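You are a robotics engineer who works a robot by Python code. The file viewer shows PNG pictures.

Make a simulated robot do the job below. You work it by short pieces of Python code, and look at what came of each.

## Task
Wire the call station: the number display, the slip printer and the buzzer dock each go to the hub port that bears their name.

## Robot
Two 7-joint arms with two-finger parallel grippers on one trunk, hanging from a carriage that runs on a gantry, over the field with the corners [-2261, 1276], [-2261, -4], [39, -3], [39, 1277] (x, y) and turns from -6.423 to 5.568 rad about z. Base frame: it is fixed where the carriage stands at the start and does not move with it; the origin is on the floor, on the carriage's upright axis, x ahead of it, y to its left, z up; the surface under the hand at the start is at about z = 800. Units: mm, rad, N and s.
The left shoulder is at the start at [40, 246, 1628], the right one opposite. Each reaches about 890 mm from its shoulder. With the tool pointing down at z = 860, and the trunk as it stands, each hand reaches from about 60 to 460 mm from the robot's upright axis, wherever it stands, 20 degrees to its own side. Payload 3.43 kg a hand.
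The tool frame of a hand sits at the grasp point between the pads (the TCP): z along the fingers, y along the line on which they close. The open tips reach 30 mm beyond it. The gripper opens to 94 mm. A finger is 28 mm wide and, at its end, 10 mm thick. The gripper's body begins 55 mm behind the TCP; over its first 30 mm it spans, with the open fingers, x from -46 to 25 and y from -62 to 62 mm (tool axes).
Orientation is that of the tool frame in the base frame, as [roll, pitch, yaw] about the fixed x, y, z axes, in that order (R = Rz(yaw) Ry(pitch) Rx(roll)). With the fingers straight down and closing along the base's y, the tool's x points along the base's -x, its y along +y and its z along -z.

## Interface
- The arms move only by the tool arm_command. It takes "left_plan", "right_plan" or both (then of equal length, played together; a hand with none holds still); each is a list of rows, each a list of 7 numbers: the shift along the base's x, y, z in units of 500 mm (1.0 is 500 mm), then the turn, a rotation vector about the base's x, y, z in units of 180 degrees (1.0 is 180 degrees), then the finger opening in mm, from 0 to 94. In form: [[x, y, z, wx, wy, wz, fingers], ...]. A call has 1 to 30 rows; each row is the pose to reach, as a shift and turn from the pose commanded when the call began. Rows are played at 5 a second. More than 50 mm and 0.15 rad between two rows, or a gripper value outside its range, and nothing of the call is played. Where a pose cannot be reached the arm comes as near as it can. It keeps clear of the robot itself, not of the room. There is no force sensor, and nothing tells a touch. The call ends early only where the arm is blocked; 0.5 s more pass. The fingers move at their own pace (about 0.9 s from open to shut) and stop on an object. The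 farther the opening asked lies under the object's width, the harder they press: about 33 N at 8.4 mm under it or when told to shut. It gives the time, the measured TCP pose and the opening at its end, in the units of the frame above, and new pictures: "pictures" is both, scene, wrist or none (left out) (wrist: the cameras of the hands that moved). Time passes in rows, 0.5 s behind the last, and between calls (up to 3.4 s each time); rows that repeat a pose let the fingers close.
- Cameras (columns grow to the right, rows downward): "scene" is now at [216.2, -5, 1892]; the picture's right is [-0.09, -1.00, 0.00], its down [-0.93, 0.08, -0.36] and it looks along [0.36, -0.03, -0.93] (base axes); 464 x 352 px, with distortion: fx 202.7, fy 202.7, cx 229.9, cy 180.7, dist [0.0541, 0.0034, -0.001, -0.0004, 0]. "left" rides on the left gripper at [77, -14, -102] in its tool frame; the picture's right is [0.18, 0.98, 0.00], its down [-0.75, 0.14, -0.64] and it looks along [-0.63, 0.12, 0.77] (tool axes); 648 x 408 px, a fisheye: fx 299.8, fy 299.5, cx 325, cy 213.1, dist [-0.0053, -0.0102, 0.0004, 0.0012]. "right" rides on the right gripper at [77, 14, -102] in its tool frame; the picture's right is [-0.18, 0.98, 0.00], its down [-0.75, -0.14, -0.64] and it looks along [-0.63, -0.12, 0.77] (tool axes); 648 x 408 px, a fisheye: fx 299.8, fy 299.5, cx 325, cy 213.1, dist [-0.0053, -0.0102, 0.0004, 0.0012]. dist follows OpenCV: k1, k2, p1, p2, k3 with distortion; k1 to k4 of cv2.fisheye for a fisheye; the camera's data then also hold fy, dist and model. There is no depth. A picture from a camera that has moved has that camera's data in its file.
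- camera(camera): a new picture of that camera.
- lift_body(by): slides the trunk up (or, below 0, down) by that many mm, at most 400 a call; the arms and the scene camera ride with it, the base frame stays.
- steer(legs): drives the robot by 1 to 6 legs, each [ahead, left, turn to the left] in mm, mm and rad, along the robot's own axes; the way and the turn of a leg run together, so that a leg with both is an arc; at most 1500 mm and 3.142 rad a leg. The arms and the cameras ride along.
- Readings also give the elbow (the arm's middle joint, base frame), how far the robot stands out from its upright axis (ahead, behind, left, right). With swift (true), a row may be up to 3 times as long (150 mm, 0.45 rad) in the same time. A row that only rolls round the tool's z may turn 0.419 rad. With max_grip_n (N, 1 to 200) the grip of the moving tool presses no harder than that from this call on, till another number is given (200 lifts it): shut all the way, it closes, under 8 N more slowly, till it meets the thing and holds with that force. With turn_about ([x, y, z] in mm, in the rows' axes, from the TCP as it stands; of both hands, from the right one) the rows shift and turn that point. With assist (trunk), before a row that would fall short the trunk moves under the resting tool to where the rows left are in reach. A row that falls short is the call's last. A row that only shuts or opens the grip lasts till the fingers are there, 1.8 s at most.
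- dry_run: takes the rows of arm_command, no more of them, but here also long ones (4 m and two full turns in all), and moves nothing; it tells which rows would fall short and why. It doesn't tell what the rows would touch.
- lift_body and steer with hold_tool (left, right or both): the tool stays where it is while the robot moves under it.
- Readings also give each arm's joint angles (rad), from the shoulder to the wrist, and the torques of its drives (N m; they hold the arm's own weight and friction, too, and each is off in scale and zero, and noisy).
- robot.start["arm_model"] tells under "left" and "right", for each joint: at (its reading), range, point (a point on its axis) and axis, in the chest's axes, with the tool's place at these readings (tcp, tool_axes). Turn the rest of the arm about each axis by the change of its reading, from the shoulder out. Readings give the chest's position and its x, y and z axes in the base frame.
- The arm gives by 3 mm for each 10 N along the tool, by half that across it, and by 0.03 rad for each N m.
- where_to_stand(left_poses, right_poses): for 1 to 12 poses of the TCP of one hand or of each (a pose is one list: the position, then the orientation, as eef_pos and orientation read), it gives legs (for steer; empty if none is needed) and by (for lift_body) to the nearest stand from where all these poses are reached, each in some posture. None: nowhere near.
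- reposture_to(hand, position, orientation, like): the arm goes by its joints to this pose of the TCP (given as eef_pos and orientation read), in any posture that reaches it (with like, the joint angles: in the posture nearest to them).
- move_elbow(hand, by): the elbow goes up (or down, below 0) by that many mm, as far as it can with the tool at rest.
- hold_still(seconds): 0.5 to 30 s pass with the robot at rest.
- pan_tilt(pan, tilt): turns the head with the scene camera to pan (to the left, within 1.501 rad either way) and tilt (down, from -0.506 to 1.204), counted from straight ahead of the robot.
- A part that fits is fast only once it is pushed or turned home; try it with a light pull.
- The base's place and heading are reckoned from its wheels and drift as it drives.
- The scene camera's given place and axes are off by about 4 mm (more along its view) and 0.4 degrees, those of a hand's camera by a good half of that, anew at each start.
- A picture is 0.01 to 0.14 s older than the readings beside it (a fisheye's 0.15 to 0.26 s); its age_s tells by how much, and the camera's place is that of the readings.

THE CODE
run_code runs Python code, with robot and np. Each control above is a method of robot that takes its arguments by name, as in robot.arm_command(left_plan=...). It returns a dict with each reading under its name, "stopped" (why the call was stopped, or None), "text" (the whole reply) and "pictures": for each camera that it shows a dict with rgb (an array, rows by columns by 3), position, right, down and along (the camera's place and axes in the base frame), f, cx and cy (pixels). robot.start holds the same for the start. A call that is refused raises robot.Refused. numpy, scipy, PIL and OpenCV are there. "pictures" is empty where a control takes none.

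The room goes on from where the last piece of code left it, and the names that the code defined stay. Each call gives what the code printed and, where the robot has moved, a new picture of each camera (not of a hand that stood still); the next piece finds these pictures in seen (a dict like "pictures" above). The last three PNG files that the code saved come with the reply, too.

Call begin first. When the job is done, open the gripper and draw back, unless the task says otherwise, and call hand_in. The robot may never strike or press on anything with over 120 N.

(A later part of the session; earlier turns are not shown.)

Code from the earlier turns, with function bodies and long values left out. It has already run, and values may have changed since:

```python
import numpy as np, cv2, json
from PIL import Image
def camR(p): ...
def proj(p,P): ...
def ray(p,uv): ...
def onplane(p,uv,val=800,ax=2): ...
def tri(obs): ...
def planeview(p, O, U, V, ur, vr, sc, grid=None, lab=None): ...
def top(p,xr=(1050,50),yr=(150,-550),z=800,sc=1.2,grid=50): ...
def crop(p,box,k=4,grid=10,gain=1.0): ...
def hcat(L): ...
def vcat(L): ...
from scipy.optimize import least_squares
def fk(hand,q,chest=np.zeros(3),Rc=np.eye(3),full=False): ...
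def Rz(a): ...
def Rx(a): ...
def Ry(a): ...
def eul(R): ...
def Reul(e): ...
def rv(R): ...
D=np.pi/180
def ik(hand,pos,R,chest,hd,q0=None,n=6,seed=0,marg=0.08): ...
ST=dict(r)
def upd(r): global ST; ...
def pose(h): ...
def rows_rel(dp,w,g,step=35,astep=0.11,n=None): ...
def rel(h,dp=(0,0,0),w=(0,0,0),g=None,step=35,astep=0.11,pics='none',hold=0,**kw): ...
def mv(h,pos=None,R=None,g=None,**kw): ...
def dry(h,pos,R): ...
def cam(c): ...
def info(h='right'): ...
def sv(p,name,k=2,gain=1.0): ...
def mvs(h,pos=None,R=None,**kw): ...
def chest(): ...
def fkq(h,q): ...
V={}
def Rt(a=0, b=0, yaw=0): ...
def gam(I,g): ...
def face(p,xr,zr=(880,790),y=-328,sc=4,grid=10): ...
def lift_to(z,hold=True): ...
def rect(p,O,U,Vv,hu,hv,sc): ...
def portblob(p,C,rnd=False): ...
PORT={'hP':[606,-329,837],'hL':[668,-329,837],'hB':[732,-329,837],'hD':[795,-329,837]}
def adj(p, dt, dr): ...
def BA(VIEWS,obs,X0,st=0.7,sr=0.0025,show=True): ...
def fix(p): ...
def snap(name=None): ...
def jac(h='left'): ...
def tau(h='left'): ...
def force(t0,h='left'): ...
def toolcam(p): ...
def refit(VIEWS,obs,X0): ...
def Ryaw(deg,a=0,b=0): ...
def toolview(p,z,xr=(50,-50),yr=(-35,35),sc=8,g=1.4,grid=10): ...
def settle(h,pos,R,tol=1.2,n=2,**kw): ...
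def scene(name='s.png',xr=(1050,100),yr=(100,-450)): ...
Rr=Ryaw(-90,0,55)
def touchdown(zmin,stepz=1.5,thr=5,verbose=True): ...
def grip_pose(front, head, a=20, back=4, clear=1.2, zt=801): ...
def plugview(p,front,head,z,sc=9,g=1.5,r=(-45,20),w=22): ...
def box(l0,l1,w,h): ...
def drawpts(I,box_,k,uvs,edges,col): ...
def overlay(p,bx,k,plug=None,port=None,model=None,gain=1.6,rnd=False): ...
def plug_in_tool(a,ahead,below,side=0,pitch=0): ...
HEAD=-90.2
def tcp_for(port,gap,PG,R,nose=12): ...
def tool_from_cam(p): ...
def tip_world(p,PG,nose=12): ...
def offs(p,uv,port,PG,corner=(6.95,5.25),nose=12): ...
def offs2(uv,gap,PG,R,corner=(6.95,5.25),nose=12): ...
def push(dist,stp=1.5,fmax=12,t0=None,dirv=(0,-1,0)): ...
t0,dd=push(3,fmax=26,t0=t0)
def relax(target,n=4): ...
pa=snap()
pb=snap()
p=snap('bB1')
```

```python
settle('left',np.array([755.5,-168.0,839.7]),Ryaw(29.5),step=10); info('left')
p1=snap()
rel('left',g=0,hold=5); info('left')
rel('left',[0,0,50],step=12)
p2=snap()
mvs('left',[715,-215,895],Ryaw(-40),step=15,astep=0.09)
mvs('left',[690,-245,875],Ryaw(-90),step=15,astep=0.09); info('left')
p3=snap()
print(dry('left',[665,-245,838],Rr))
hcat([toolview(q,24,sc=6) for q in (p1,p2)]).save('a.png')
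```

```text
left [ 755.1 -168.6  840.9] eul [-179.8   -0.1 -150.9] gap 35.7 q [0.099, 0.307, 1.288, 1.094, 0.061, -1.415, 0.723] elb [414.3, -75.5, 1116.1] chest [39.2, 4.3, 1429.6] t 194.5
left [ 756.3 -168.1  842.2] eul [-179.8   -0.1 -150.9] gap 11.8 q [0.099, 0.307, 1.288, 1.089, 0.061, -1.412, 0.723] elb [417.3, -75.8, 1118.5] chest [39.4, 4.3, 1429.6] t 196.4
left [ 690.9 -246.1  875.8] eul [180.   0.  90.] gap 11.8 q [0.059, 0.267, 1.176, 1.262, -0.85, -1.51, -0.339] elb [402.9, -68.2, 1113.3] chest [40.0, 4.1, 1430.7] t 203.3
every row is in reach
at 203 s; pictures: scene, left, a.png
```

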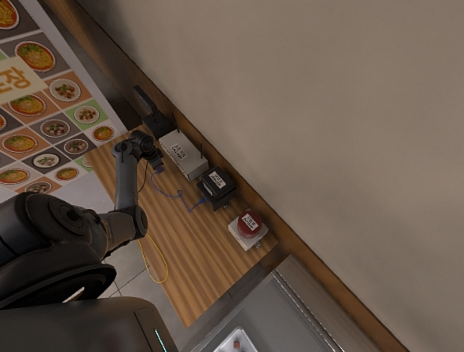

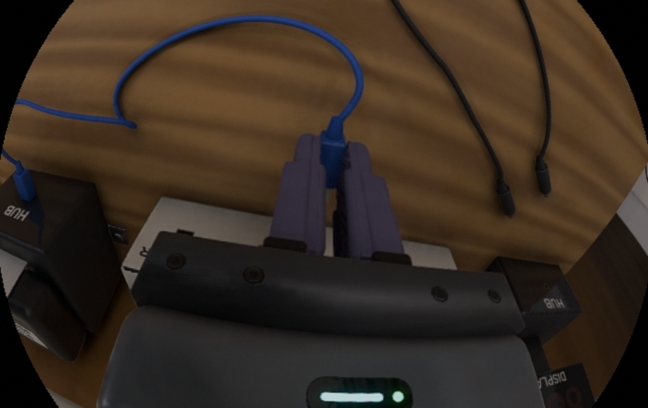

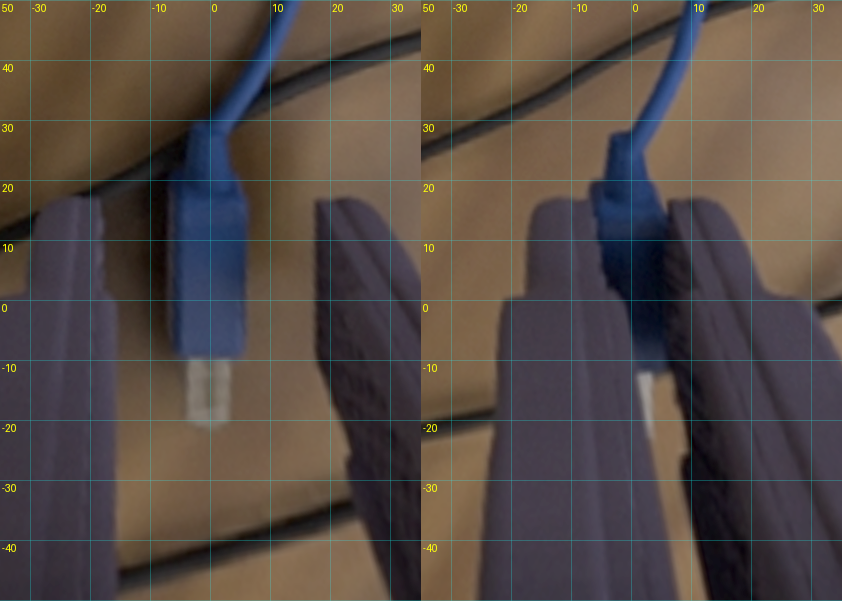

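```python
def roll_release(xy,head=-90,sgn=1):
    Rr=Ryaw(head,0,55*sgn)
    mvs('left',[xy[0],xy[1],865],Rr,astep=0.08)
    settle('left',np.array([xy[0],xy[1],837.]),Rr,step=10); info('left')
    lag=touchdown(824)
    p1=snap()
    Rn=pose('left')[1]
    rel('left',np.array([0,0,max(lag,0)*0.8])+Rn[:,1]*2.5*sgn,g=17.5,hold=4)
    p2=snap()
    h=Rn[:,2].copy(); h[2]=0; h/=np.linalg.norm(h)
    rel('left',-h*22+[0,0,1],step=3); info('left')
    p3=snap()
    rel('left',-h*8+[0,0,35],step=15)
    return hcat([crop(q,(260,40,420,240),4,20,1.3) for q in (p1,p2,p3)])
roll_release((670,-243)).save('a.png')
mvs('left',[685,-238,868],Ryaw(-90),g=36,astep=0.09,hold=1); info('left')
p=snap('bB2')
gam(top(p,(730,650),(-190,-290),z=813,sc=8,grid=10),1.5).save('b.png')
```

```text
left [ 668.7 -243.   837.3] eul [124.8  -0.2  89.8] gap 11.8 q [-0.286, 0.836, -0.55, 1.354, 0.648, -1.225, 0.148] elb [523.6, 5.0, 1197.5] chest [39.9, 4.1, 1430.7] t 207.7
0 [670.1, -243.2, 835.5] [0. 0. 0.] 0.0
1 [668.9, -243.1, 833.8] [-2.7  2.2  4.3] -0.2
2 [670.5, -243.7, 831.9] [-1.5  1.5  2.8] -0.6
3 [670.8, -242.9, 830.9] [-1.7  1.5  2.5] -0.1
4 [670.8, -242.9, 830.8] [-1.1  0.9  0.3] 1.3
5 [670.7, -242.9, 830.7] [ 1.7 -1.1 -9.5] 2.7
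left [ 648.5 -243.5  833.6] eul [125.    0.3  89.9] gap 17.6 q [-0.255, 0.834, -0.63, 1.37, 0.712, -1.26, 0.143] elb [523.7, -0.0, 1191.9] chest [39.9, 4.1, 1430.7] t 213.7
left [ 685.7 -237.2  869. ] eul [180.   -0.1  89.8] gap 35.9 q [0.044, 0.227, 1.185, 1.299, -0.749, -1.51, -0.443] elb [386.5, -61.3, 1106.6] chest [39.9, 4.1, 1430.7] t 217.8
at 218 s; pictures: scene, left, a.png, b.png
```

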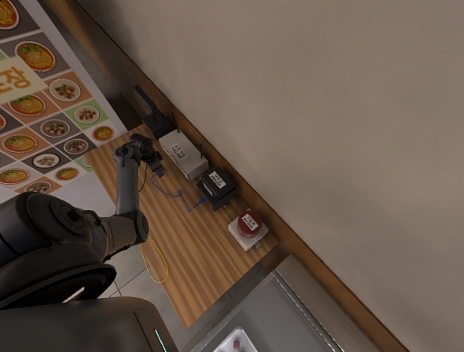

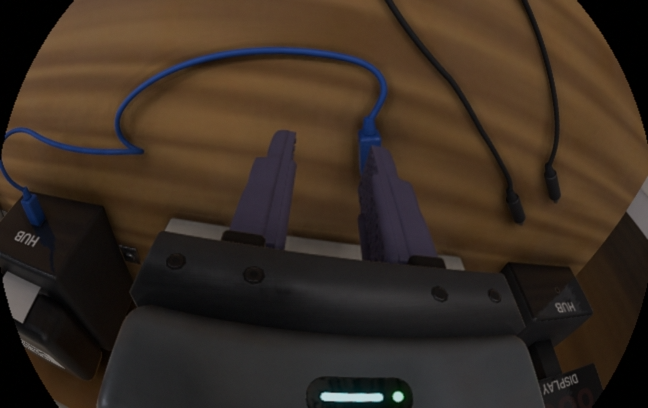

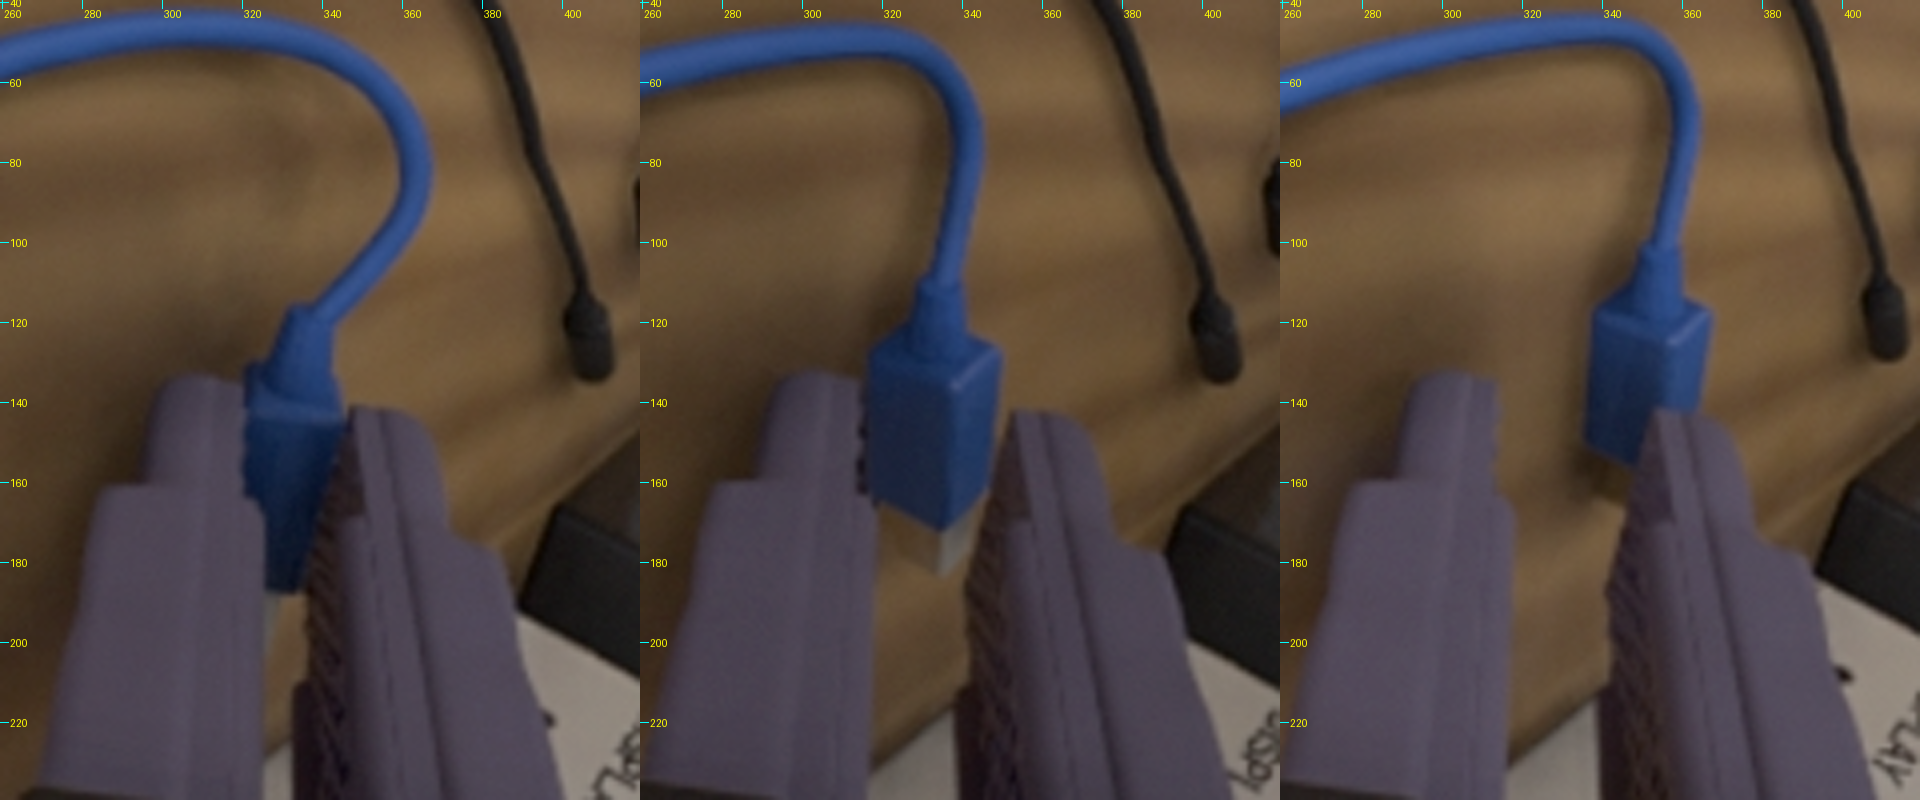

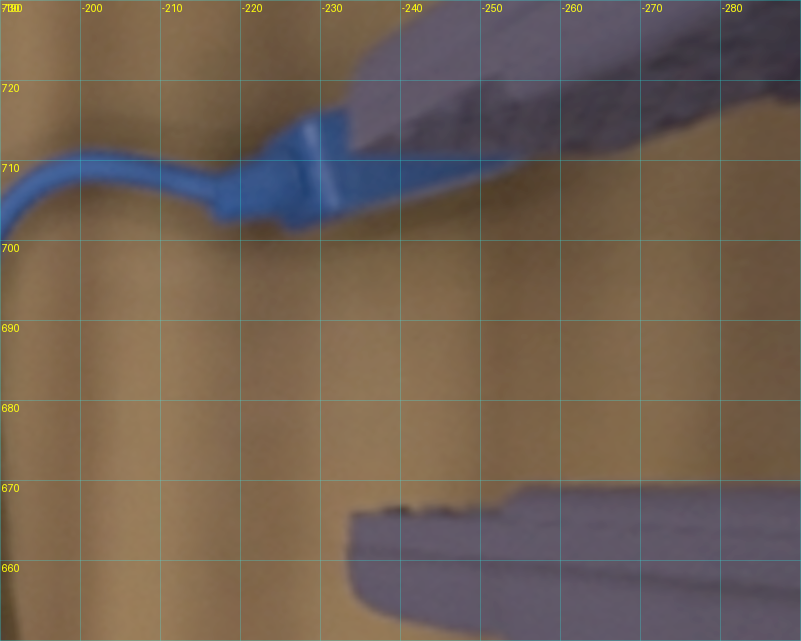

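```python
mvs('left',[712,-243,866],Ryaw(-76),hold=1); info('left')
p=snap('bB3')
hcat([toolview(p,ST['left_eef_pos'][2]-815),gam(top(p,(750,670),(-200,-290),z=815,sc=8,grid=10),1.5)]).save('a.png')
```

```text
left [ 711.7 -242.2  866.5] eul [-179.8   -0.2  104.5] gap 35.9 q [0.07, 0.291, 1.162, 1.197, -0.6, -1.484, -0.326] elb [409.3, -70.2, 1116.6] chest [40.1, 4.2, 1430.7] t 218.7
at 219 s; pictures: scene, left, a.png
```

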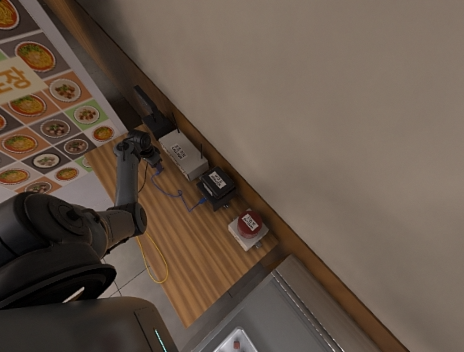

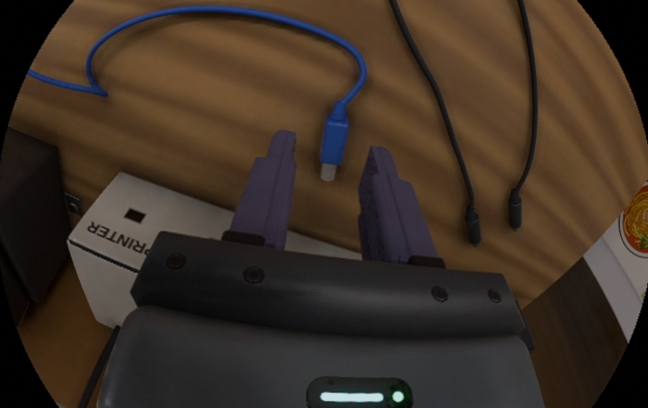

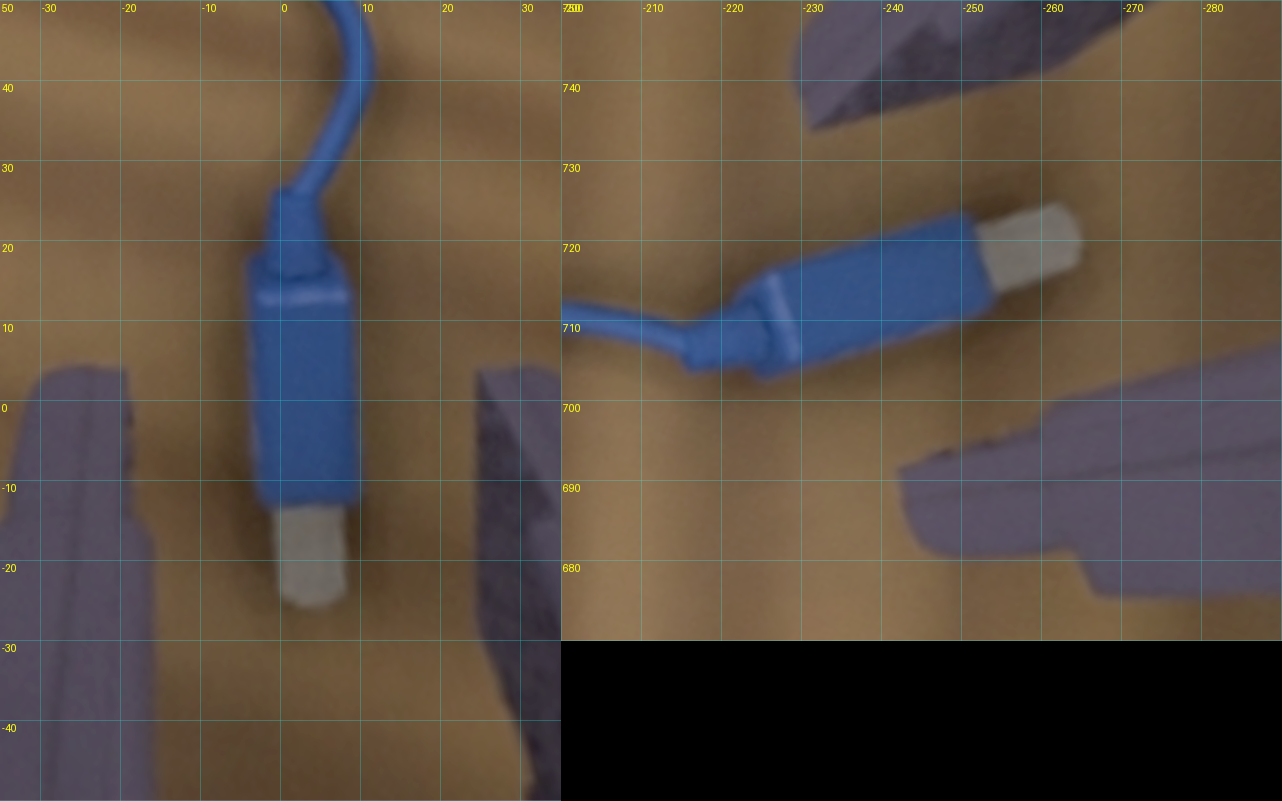

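```python
settle('left',np.array([714,-240.0,839.5]),Ryaw(-74.5),step=10); info('left')
rel('left',g=0,hold=5); info('left')
rel('left',[0,0,50],step=12)
mvs('left',[620,-190,910],Ryaw(-90),step=15)
lift_to(1560)
mvs('left',[480,-160,925],Ryaw(-90),step=15); p1=snap()
mvs('left',[370,-170,915],Ryaw(-100),step=15); p2=snap()
mvs('left',[340,-200,875],Ryaw(-105),step=15); p3=snap(); info('left')
hcat([Image.fromarray(q['rgb']) for q in (p1,p2,p3)]).save('a.png')
for hd in (-90,-105,-120): print(hd,dry('left',[325,-200,835],Ryaw(hd,0,55))[:200])
```

```text
left [ 713.2 -241.   839. ] eul [179.9   0.1 105.4] gap 35.9 q [0.047, 0.321, 1.112, 1.103, -0.552, -1.382, -0.319] elb [419.4, -68.6, 1120.0] chest [40.0, 4.1, 1430.7] t 220.3
left [ 713.  -239.2  840.2] eul [179.9   0.1 105.4] gap 11.7 q [0.047, 0.319, 1.114, 1.105, -0.552, -1.384, -0.319] elb [419.4, -68.6, 1120.0] chest [40.0, 4.1, 1430.7] t 222.3
left [ 340.1 -200.5  873.4] eul [180.   -0.3  75.3] gap 11.7 q [-0.52, -0.024, 0.195, 1.639, -0.168, -1.122, -0.283] elb [285.8, 104.3, 1246.2] chest [39.9, 3.8, 1557.6] t 233.9
-90 every row is in reach
-105 every row is in reach
-120 every row is in reach
at 234 s; pictures: scene, right, left, a.png
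```

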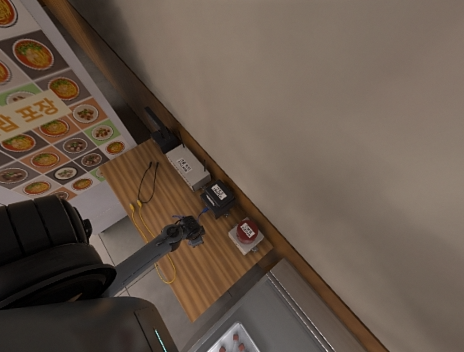

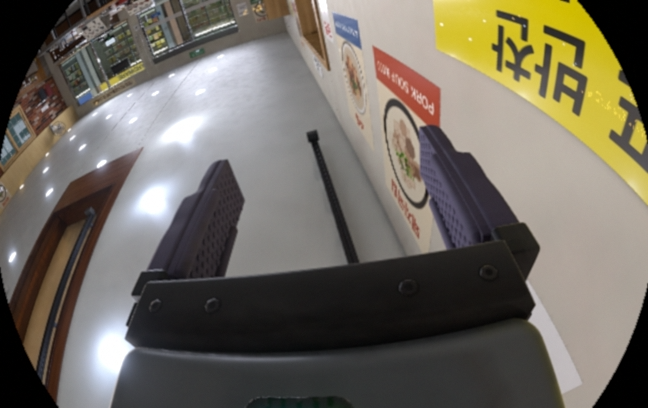

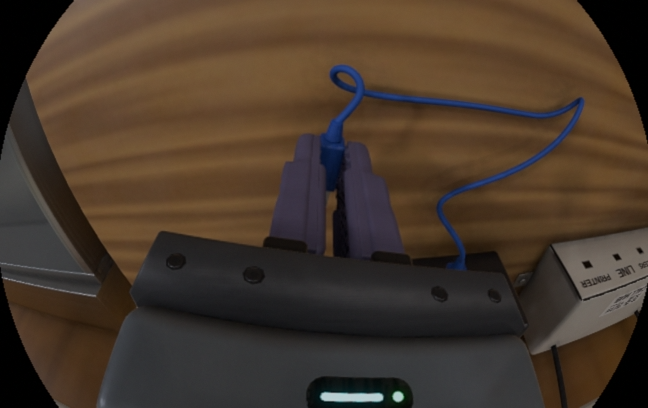

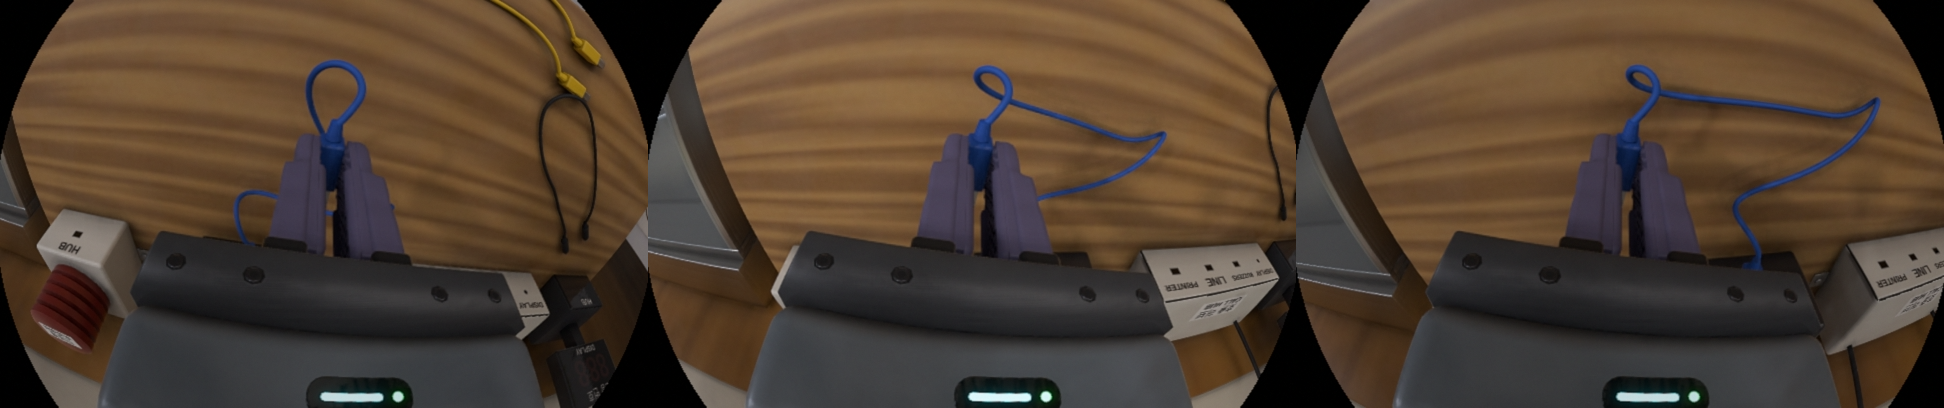

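```python
roll_release((320,-210),-100).save('a.png')
mvs('left',[340,-212,872],Ryaw(-100),g=44,astep=0.09,hold=1); info('left')
p=snap('bB4')
gam(top(p,(390,300),(-160,-260),z=813,sc=8,grid=10),1.5).save('b.png')
```

```text
left [ 318.4 -210.5  836.5] eul [124.9   0.   80.2] gap 11.7 q [-0.01, -0.143, -0.698, 0.459, 1.316, -0.654, -0.258] elb [214.6, -59.2, 1228.6] chest [39.7, 4.0, 1559.3] t 238.5
0 [318.5, -210.7, 834.2] [0. 0. 0.] 0.0
1 [318.0, -212.2, 833.4] [ 0.7  0.6 -0.1] 0.7
2 [319.2, -209.9, 829.9] [ 1.4  0.4 -0.6] -1.3
3 [319.3, -209.9, 830.4] [-0.6 -1.2 -3.9] 0.7
4 [319.2, -209.8, 830.2] [  0.3  -2.7 -12.5] 2.0
left [ 298.4 -205.7  833.4] eul [125.1   0.2  80.2] gap 17.9 q [0.024, -0.157, -0.897, 0.368, 1.283, -0.824, -0.106] elb [210.3, -63.4, 1228.7] chest [38.2, 3.9, 1559.8] t 244.5
mv err [0.7 1.5 2.6] [0.    0.002 0.006]
left [ 339.3 -213.5  869.4] eul [179.9   0.   79.6] gap 43.7 q [-0.487, 0.138, 0.08, 1.588, -0.339, -1.082, 0.119] elb [335.4, 90.9, 1247.6] chest [38.2, 3.8, 1559.9] t 249.2
at 249 s; pictures: scene, left, a.png, b.png
```

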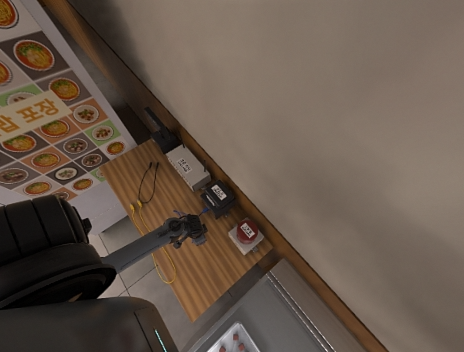

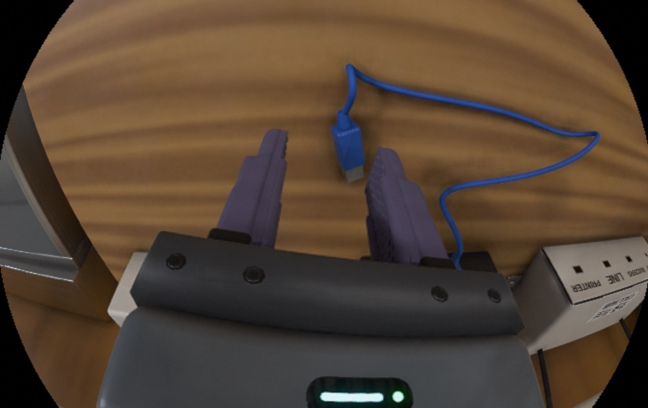

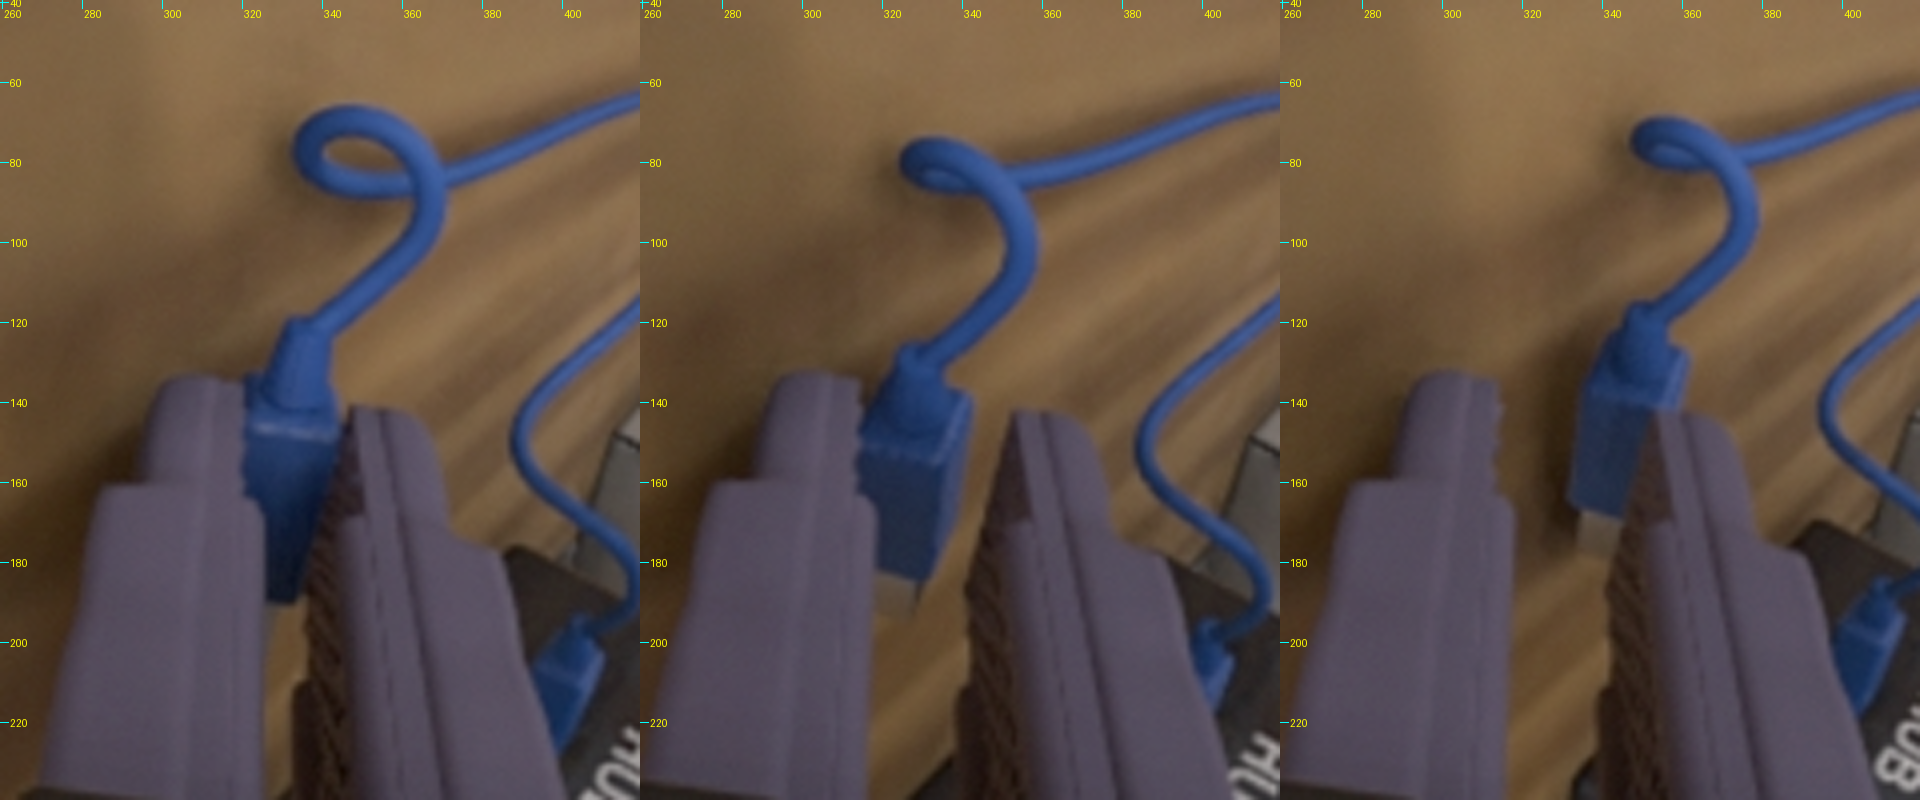

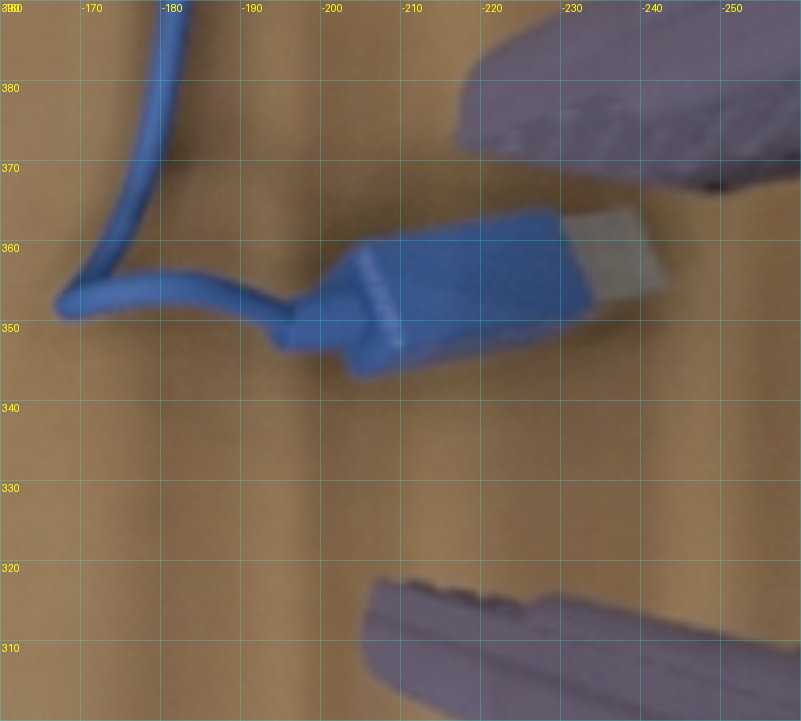

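```python
P,R=grip_pose((357,-232),-81); print(P)
settle('left',P+[0,0,18],R,g=30); info('left')
p=snap('bB5')
hcat([crop(V['bB4'],(320,100,380,190),9,10,1.6),crop(p,(300,100,360,190),9,10,1.6),plugview(p,(357,-232),-81,813)]).save('a.png')
```

```text
[ 352.711 -204.921  835.179]
left [ 353.3 -203.3  853.3] eul [-180.    19.9   99.3] gap 29.8 q [-0.62, 0.065, 0.105, 1.566, -0.082, -0.604, 0.195] elb [310.1, 134.6, 1266.0] chest [38.3, 3.9, 1559.9] t 250.8
at 251 s; pictures: scene, left, a.png
```

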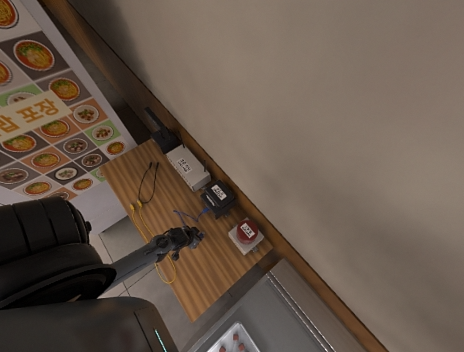

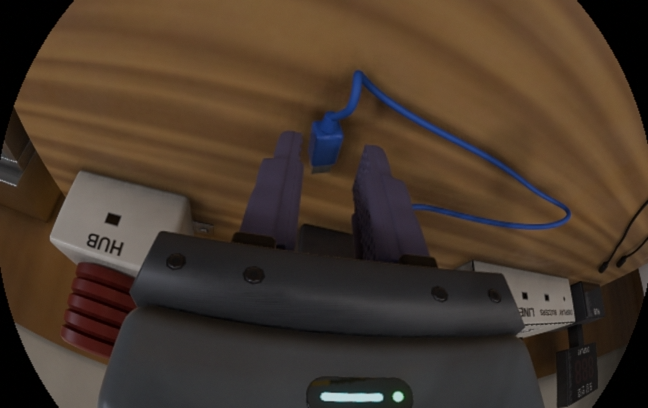

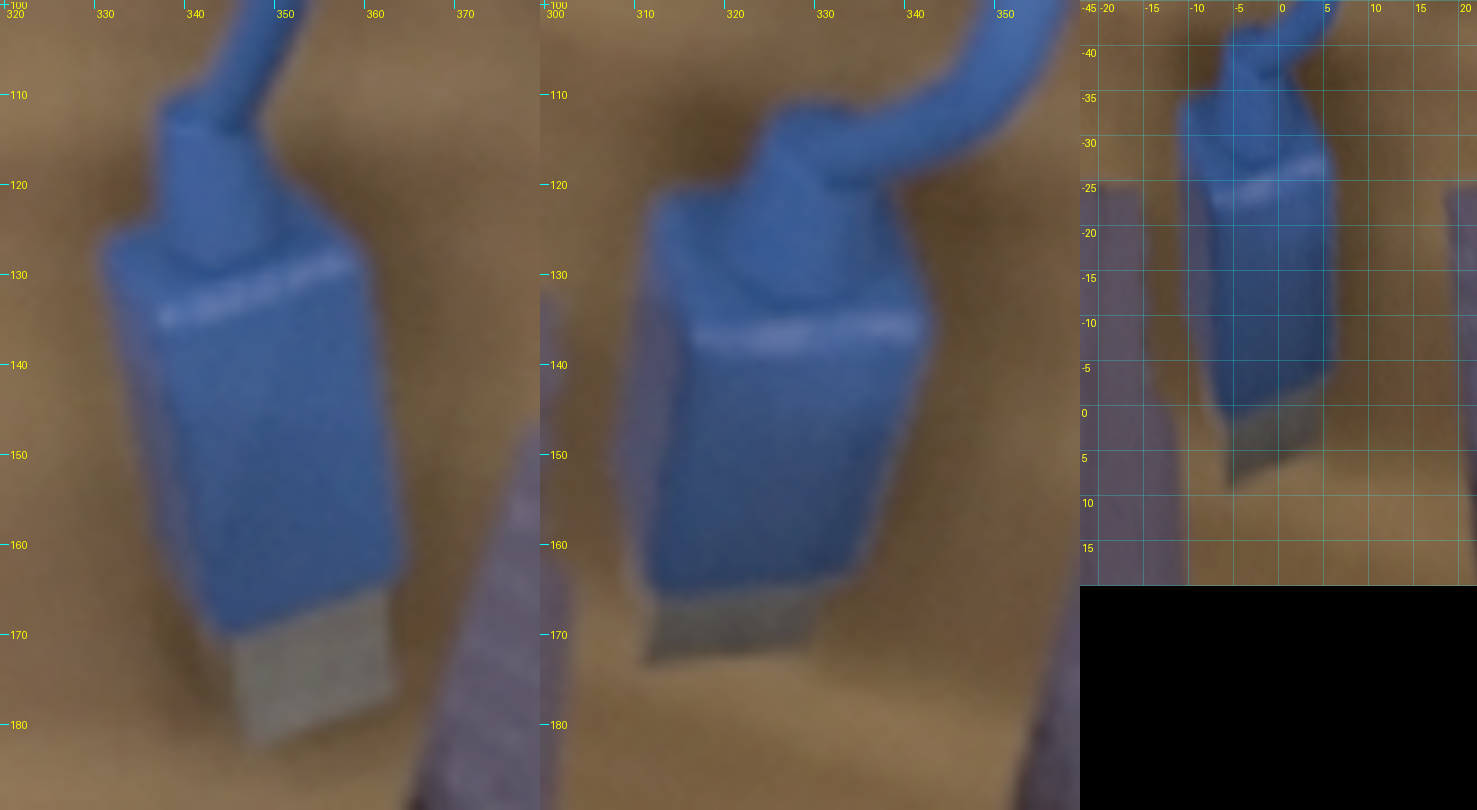

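```python
# plug frame: x nose, y = plug's left (picture right), z up
KP={'RL':[-27,-6.8,5.8],'RR':[-27,6.8,5.8],'FL':[0,-6.8,5.8],'FR':[0,6.8,5.8],'BRL':[-27,-6.8,-5.8],'BRR':[-27,6.8,-5.8],'NL':[10.8,-5.8,4],'NR':[10.8,5.8,4]}
def fitplug(obs,front,head,zprior=None,KP=KP):
    def f(x):
        R=Reul(x[3:6]); r=[]
        for i,(p,d) in enumerate(obs):
            q=dict(p); q['position']=p['position']+x[6+3*i:9+3*i]
            for k,uv in d.items(): r+=list((proj(q,x[:3]+R@np.array(KP[k]))-uv)/0.6)
        r+=list(x[6:]/0.9)
        low=(box(-27,0,13.6,11.6)@R.T+x[:3])[:,2].min()
        if zprior: r.append((low-zprior)/0.7)
        return np.array(r)
    r=least_squares(f,np.r_[front,807,0,0,head*D,np.zeros(3*len(obs))]); x=r.x
    print('front',x[:3],'roll,pitch,head',x[3:6]/D,'chi2',2*r.cost,'n',len(r.fun),x[6:])
    return x[:3],Reul(x[3:6])
o1={'RL':(336.5,135.5),'RR':(359.5,127),'FL':(344,171),'FR':(365,163),'BRL':(330,125.5),'NL':(347.3,182.7),'NR':(364,176.5)}
o2={'RL':(315.5,137.5),'RR':(343.5,135.5),'FL':(311,166.5),'FR':(335,163.5),'BRL':(312,120.5),'NL':(310.5,173.7),'NR':(329,172)}
fitplug([(V['bB4'],o1),(V['bB5'],o2)],(357,-232),-81)
Fp,Rp=fitplug([(V['bB4'],o1),(V['bB5'],o2)],(357,-232),-81,801)
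```

```text
front [ 355.183 -229.281  810.304] roll,pitch,head [-16.763   6.375 -78.533] chi2 21.76240989331095 n 34 [-0.746  0.786 -0.344  0.746 -0.786  0.344]
front [ 355.394 -230.201  808.883] roll,pitch,head [-16.786   5.95  -78.514] chi2 23.291685773035837 n 35 [-0.663  0.599 -0.543  0.663 -0.599 -0.129]
at 251 s; pictures: none, as the robot has not moved
```

```python
def tipcorners(g): return np.array([[x,sy*(g/2+t),30-(2 if t else 0)] for x in(-14,14) for sy in(-1,1) for t in (0,9)])
def grip_from(Fp,Rp,a=20,ahead=28,below=26.5,g=24,zt=801,clear=0.7):
    R=Rp@Ryaw(0,a); P=Fp+Rp@np.array([-ahead,0,below])
    low=(tipcorners(g)@R.T+P)[:,2].min(); up=max(0,zt+clear-low)
    P=P+Rp[:,2]*up/Rp[2,2]; print('raised',up); return P,R,below+up
Rp2=Reul(np.array([-13,6,-79])*D)
P,R,bl=grip_from(Fp,Rp2); print(P,bl)
settle('left',P+[0,0,12],R,g=24,astep=0.08); p0=snap()
settle('left',P,R,step=6); info('left')
p1=snap()
rel('left',g=0,hold=5); info('left')
p2=snap()
rel('left',[0,0,39],step=10); info('left')
p3=snap('bB6')
PG=plug_in_tool(20,28,bl,-0.6)
hcat([overlay(q,(290,115,370,215),8,PG if i<2 else None) for i,q in enumerate((p1,p2,p3))]).save('a.png')
```

```text
raised 0
[ 356.448 -204.378  837.489] 26.5
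left [ 356.7 -205.5  837.8] eul [-166.6   13.5  105.5] gap 23.6 q [-0.522, 0.089, 0.281, 1.428, -0.524, -0.602, 0.445] elb [326.7, 106.7, 1253.5] chest [38.3, 3.9, 1559.9] t 253.0
left [ 356.6 -205.5  837.8] eul [-166.6   13.5  105.5] gap 13.7 q [-0.522, 0.089, 0.281, 1.428, -0.524, -0.602, 0.445] elb [324.7, 105.0, 1252.7] chest [38.3, 3.9, 1559.9] t 254.7
left [ 357.2 -205.3  877.1] eul [-166.6   13.5  105.5] gap 13.7 q [-0.588, 0.077, 0.312, 1.593, -0.595, -0.684, 0.518] elb [323.0, 124.7, 1264.3] chest [38.3, 3.9, 1559.9] t 255.9
at 256 s; pictures: scene, left, a.png
```

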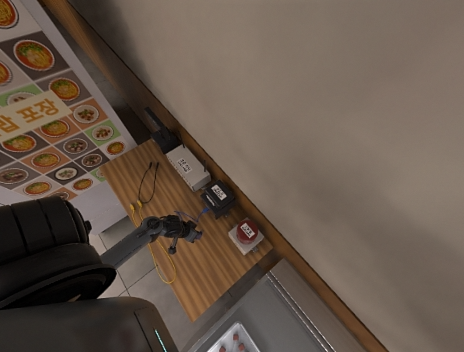

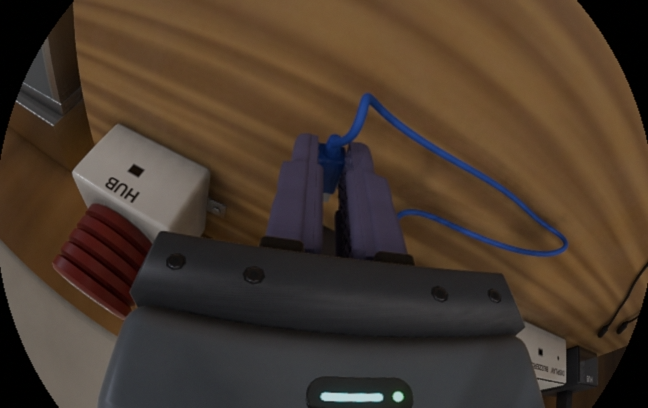

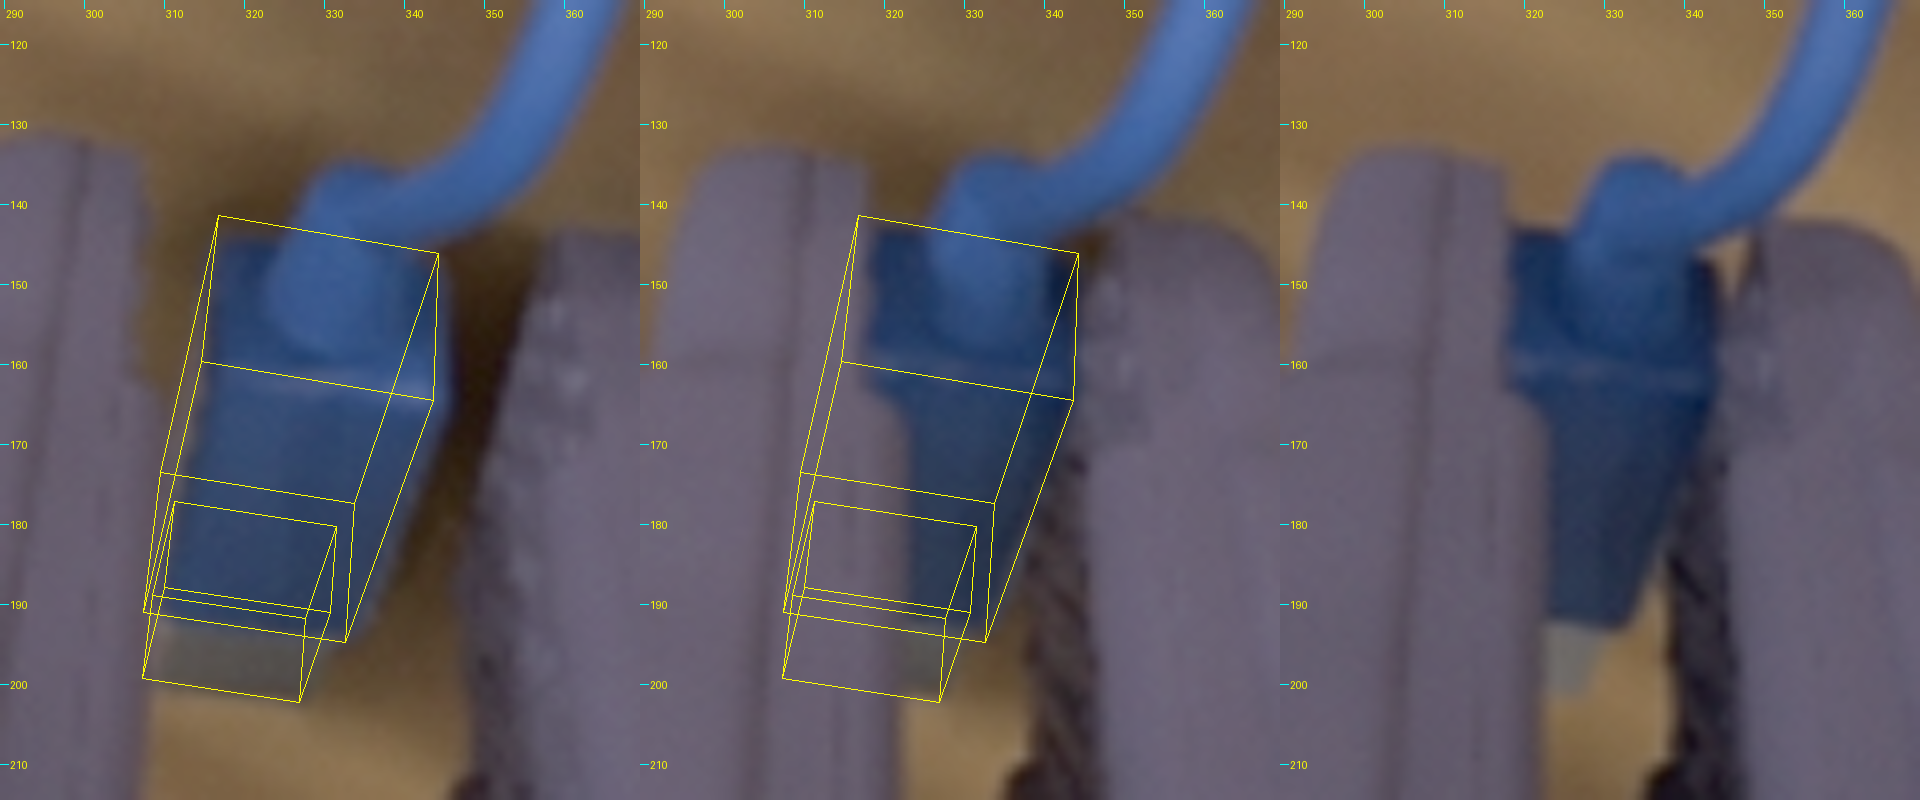

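```python
PG=plug_in_tool(20,28,27.3,-0.6); R=Ryaw(HEAD,20)
mvs('left',[400,-150,925],R,step=15)
mvs('left',[530,-140,925],R,step=15)
lift_to(1490)
mvs('left',[610,-200,900],R,step=15); p0=snap(); info('left')
mvs('left',tcp_for(PORT['hP'],30,PG,R),R,step=15,hold=1)
settle('left',tcp_for(PORT['hP'],8,PG,R),R,step=6); info('left')
p=snap()
def dual(p,PG,port=None,bx=(305,180,345,225),k=20,gain=1.6,**kw): return hcat([overlay(p,bx,k,PG,port,gain=gain,**kw),overlay(p,bx,k,gain=gain)])
dual(p,PG,PORT['hP']).save('a.png'); Image.fromarray(p0['rgb']).save('b.png')
```

```text
left [ 610.2 -201.1  900.4] eul [179.5  20.   89.6] gap 13.7 q [-0.689, 0.532, 0.579, 1.531, -0.85, -0.433, 0.562] elb [470.6, 121.9, 1254.4] chest [40.1, 4.0, 1489.3] t 263.9
left [ 607.1 -278.9  866.5] eul [-179.7   19.9   89.9] gap 13.7 q [-0.422, 0.578, 0.412, 1.309, -0.803, -0.471, 0.522] elb [480.8, 48.6, 1225.4] chest [40.1, 4.0, 1489.3] t 266.9
at 267 s; pictures: scene, right, left, a.png, b.png
```

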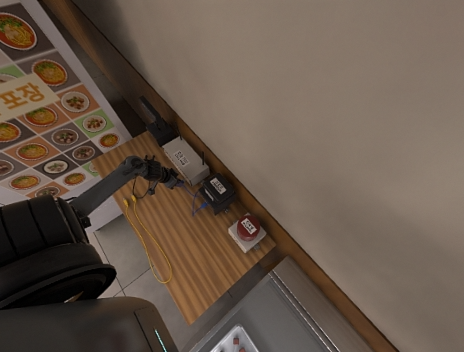

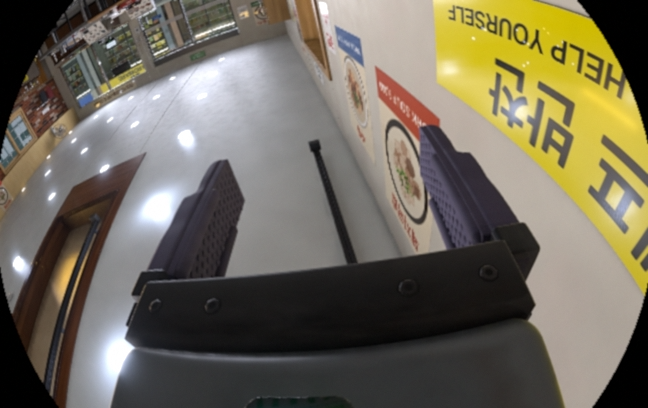

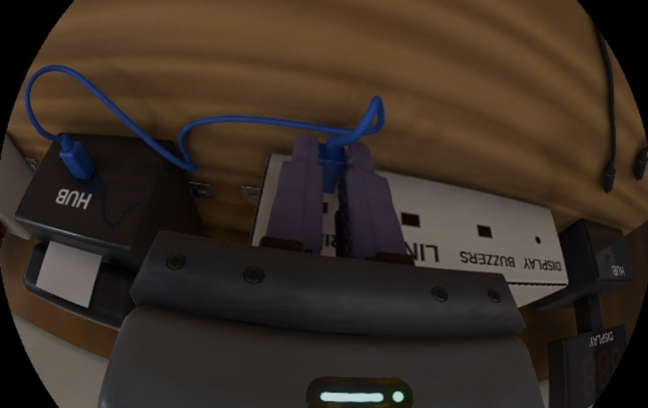

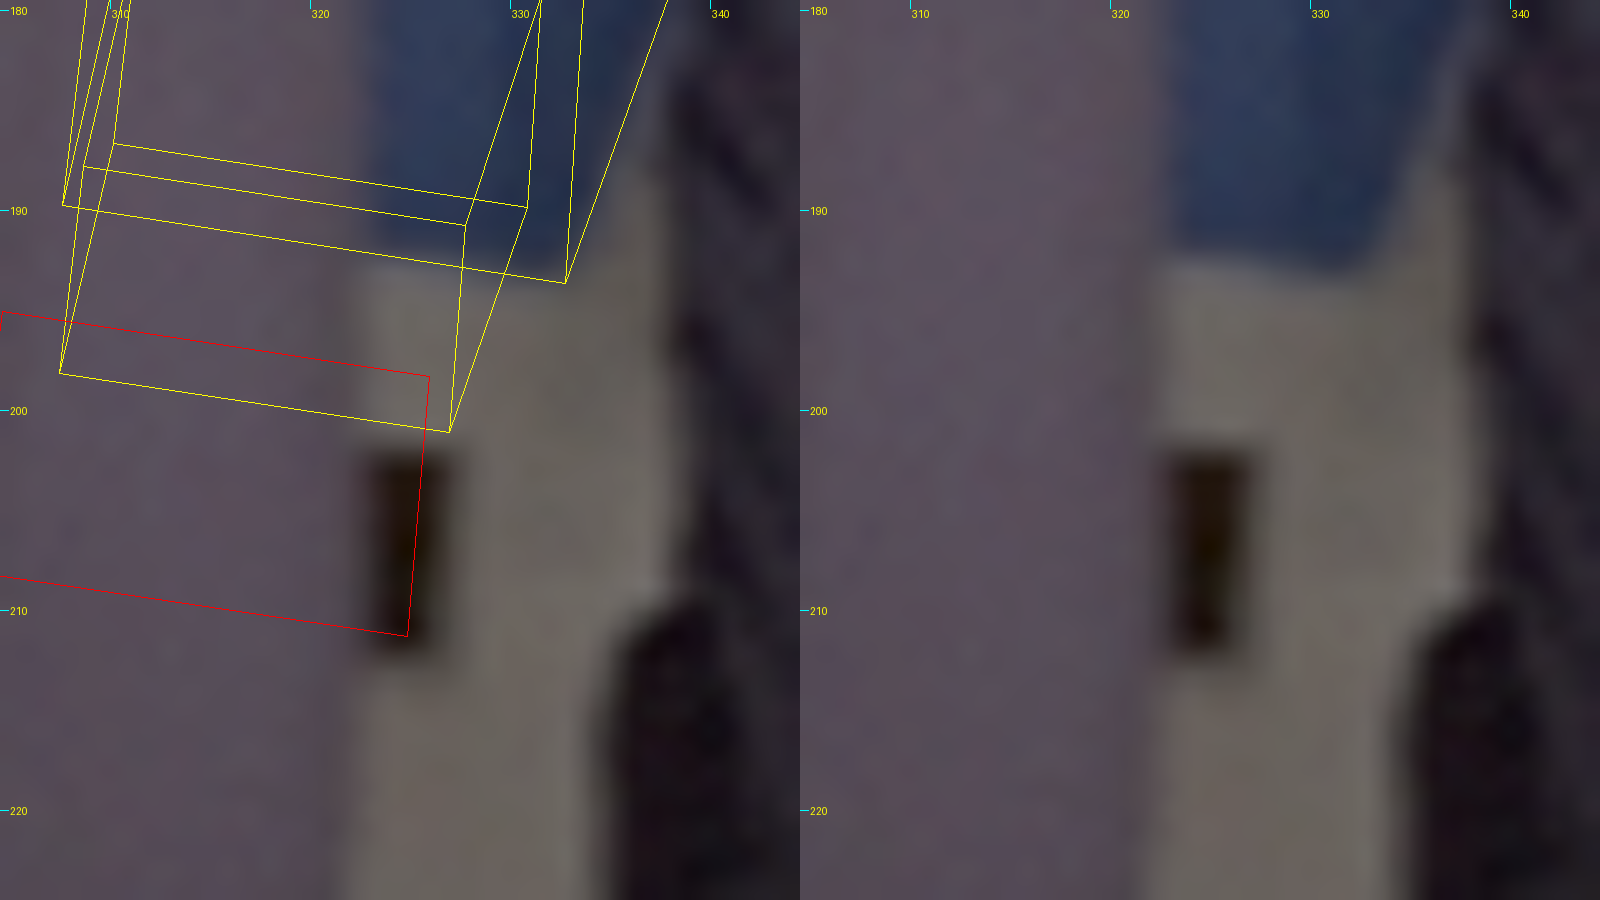

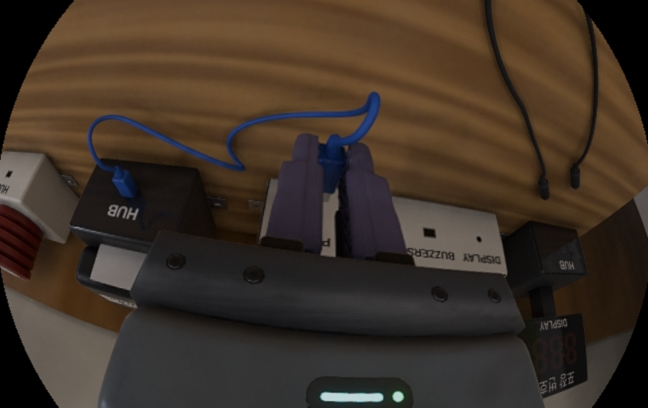

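```python
CS=(6.75,4.75)
e=offs2((326.3,212.2),7.8,PG,R,CS); print(e)
rel('left',[e[0],-4,e[2]],hold=2); info('left')
p=snap(); dual(p,PG).save('a.png')
```

```text
[ 0.207 -7.8    1.914]
left [ 607.3 -281.8  867.2] eul [-179.7   19.9   89.9] gap 13.7 q [-0.415, 0.583, 0.41, 1.307, -0.81, -0.475, 0.527] elb [483.6, 45.4, 1224.2] chest [40.0, 4.1, 1489.3] t 267.5
at 268 s; pictures: scene, left, a.png
```

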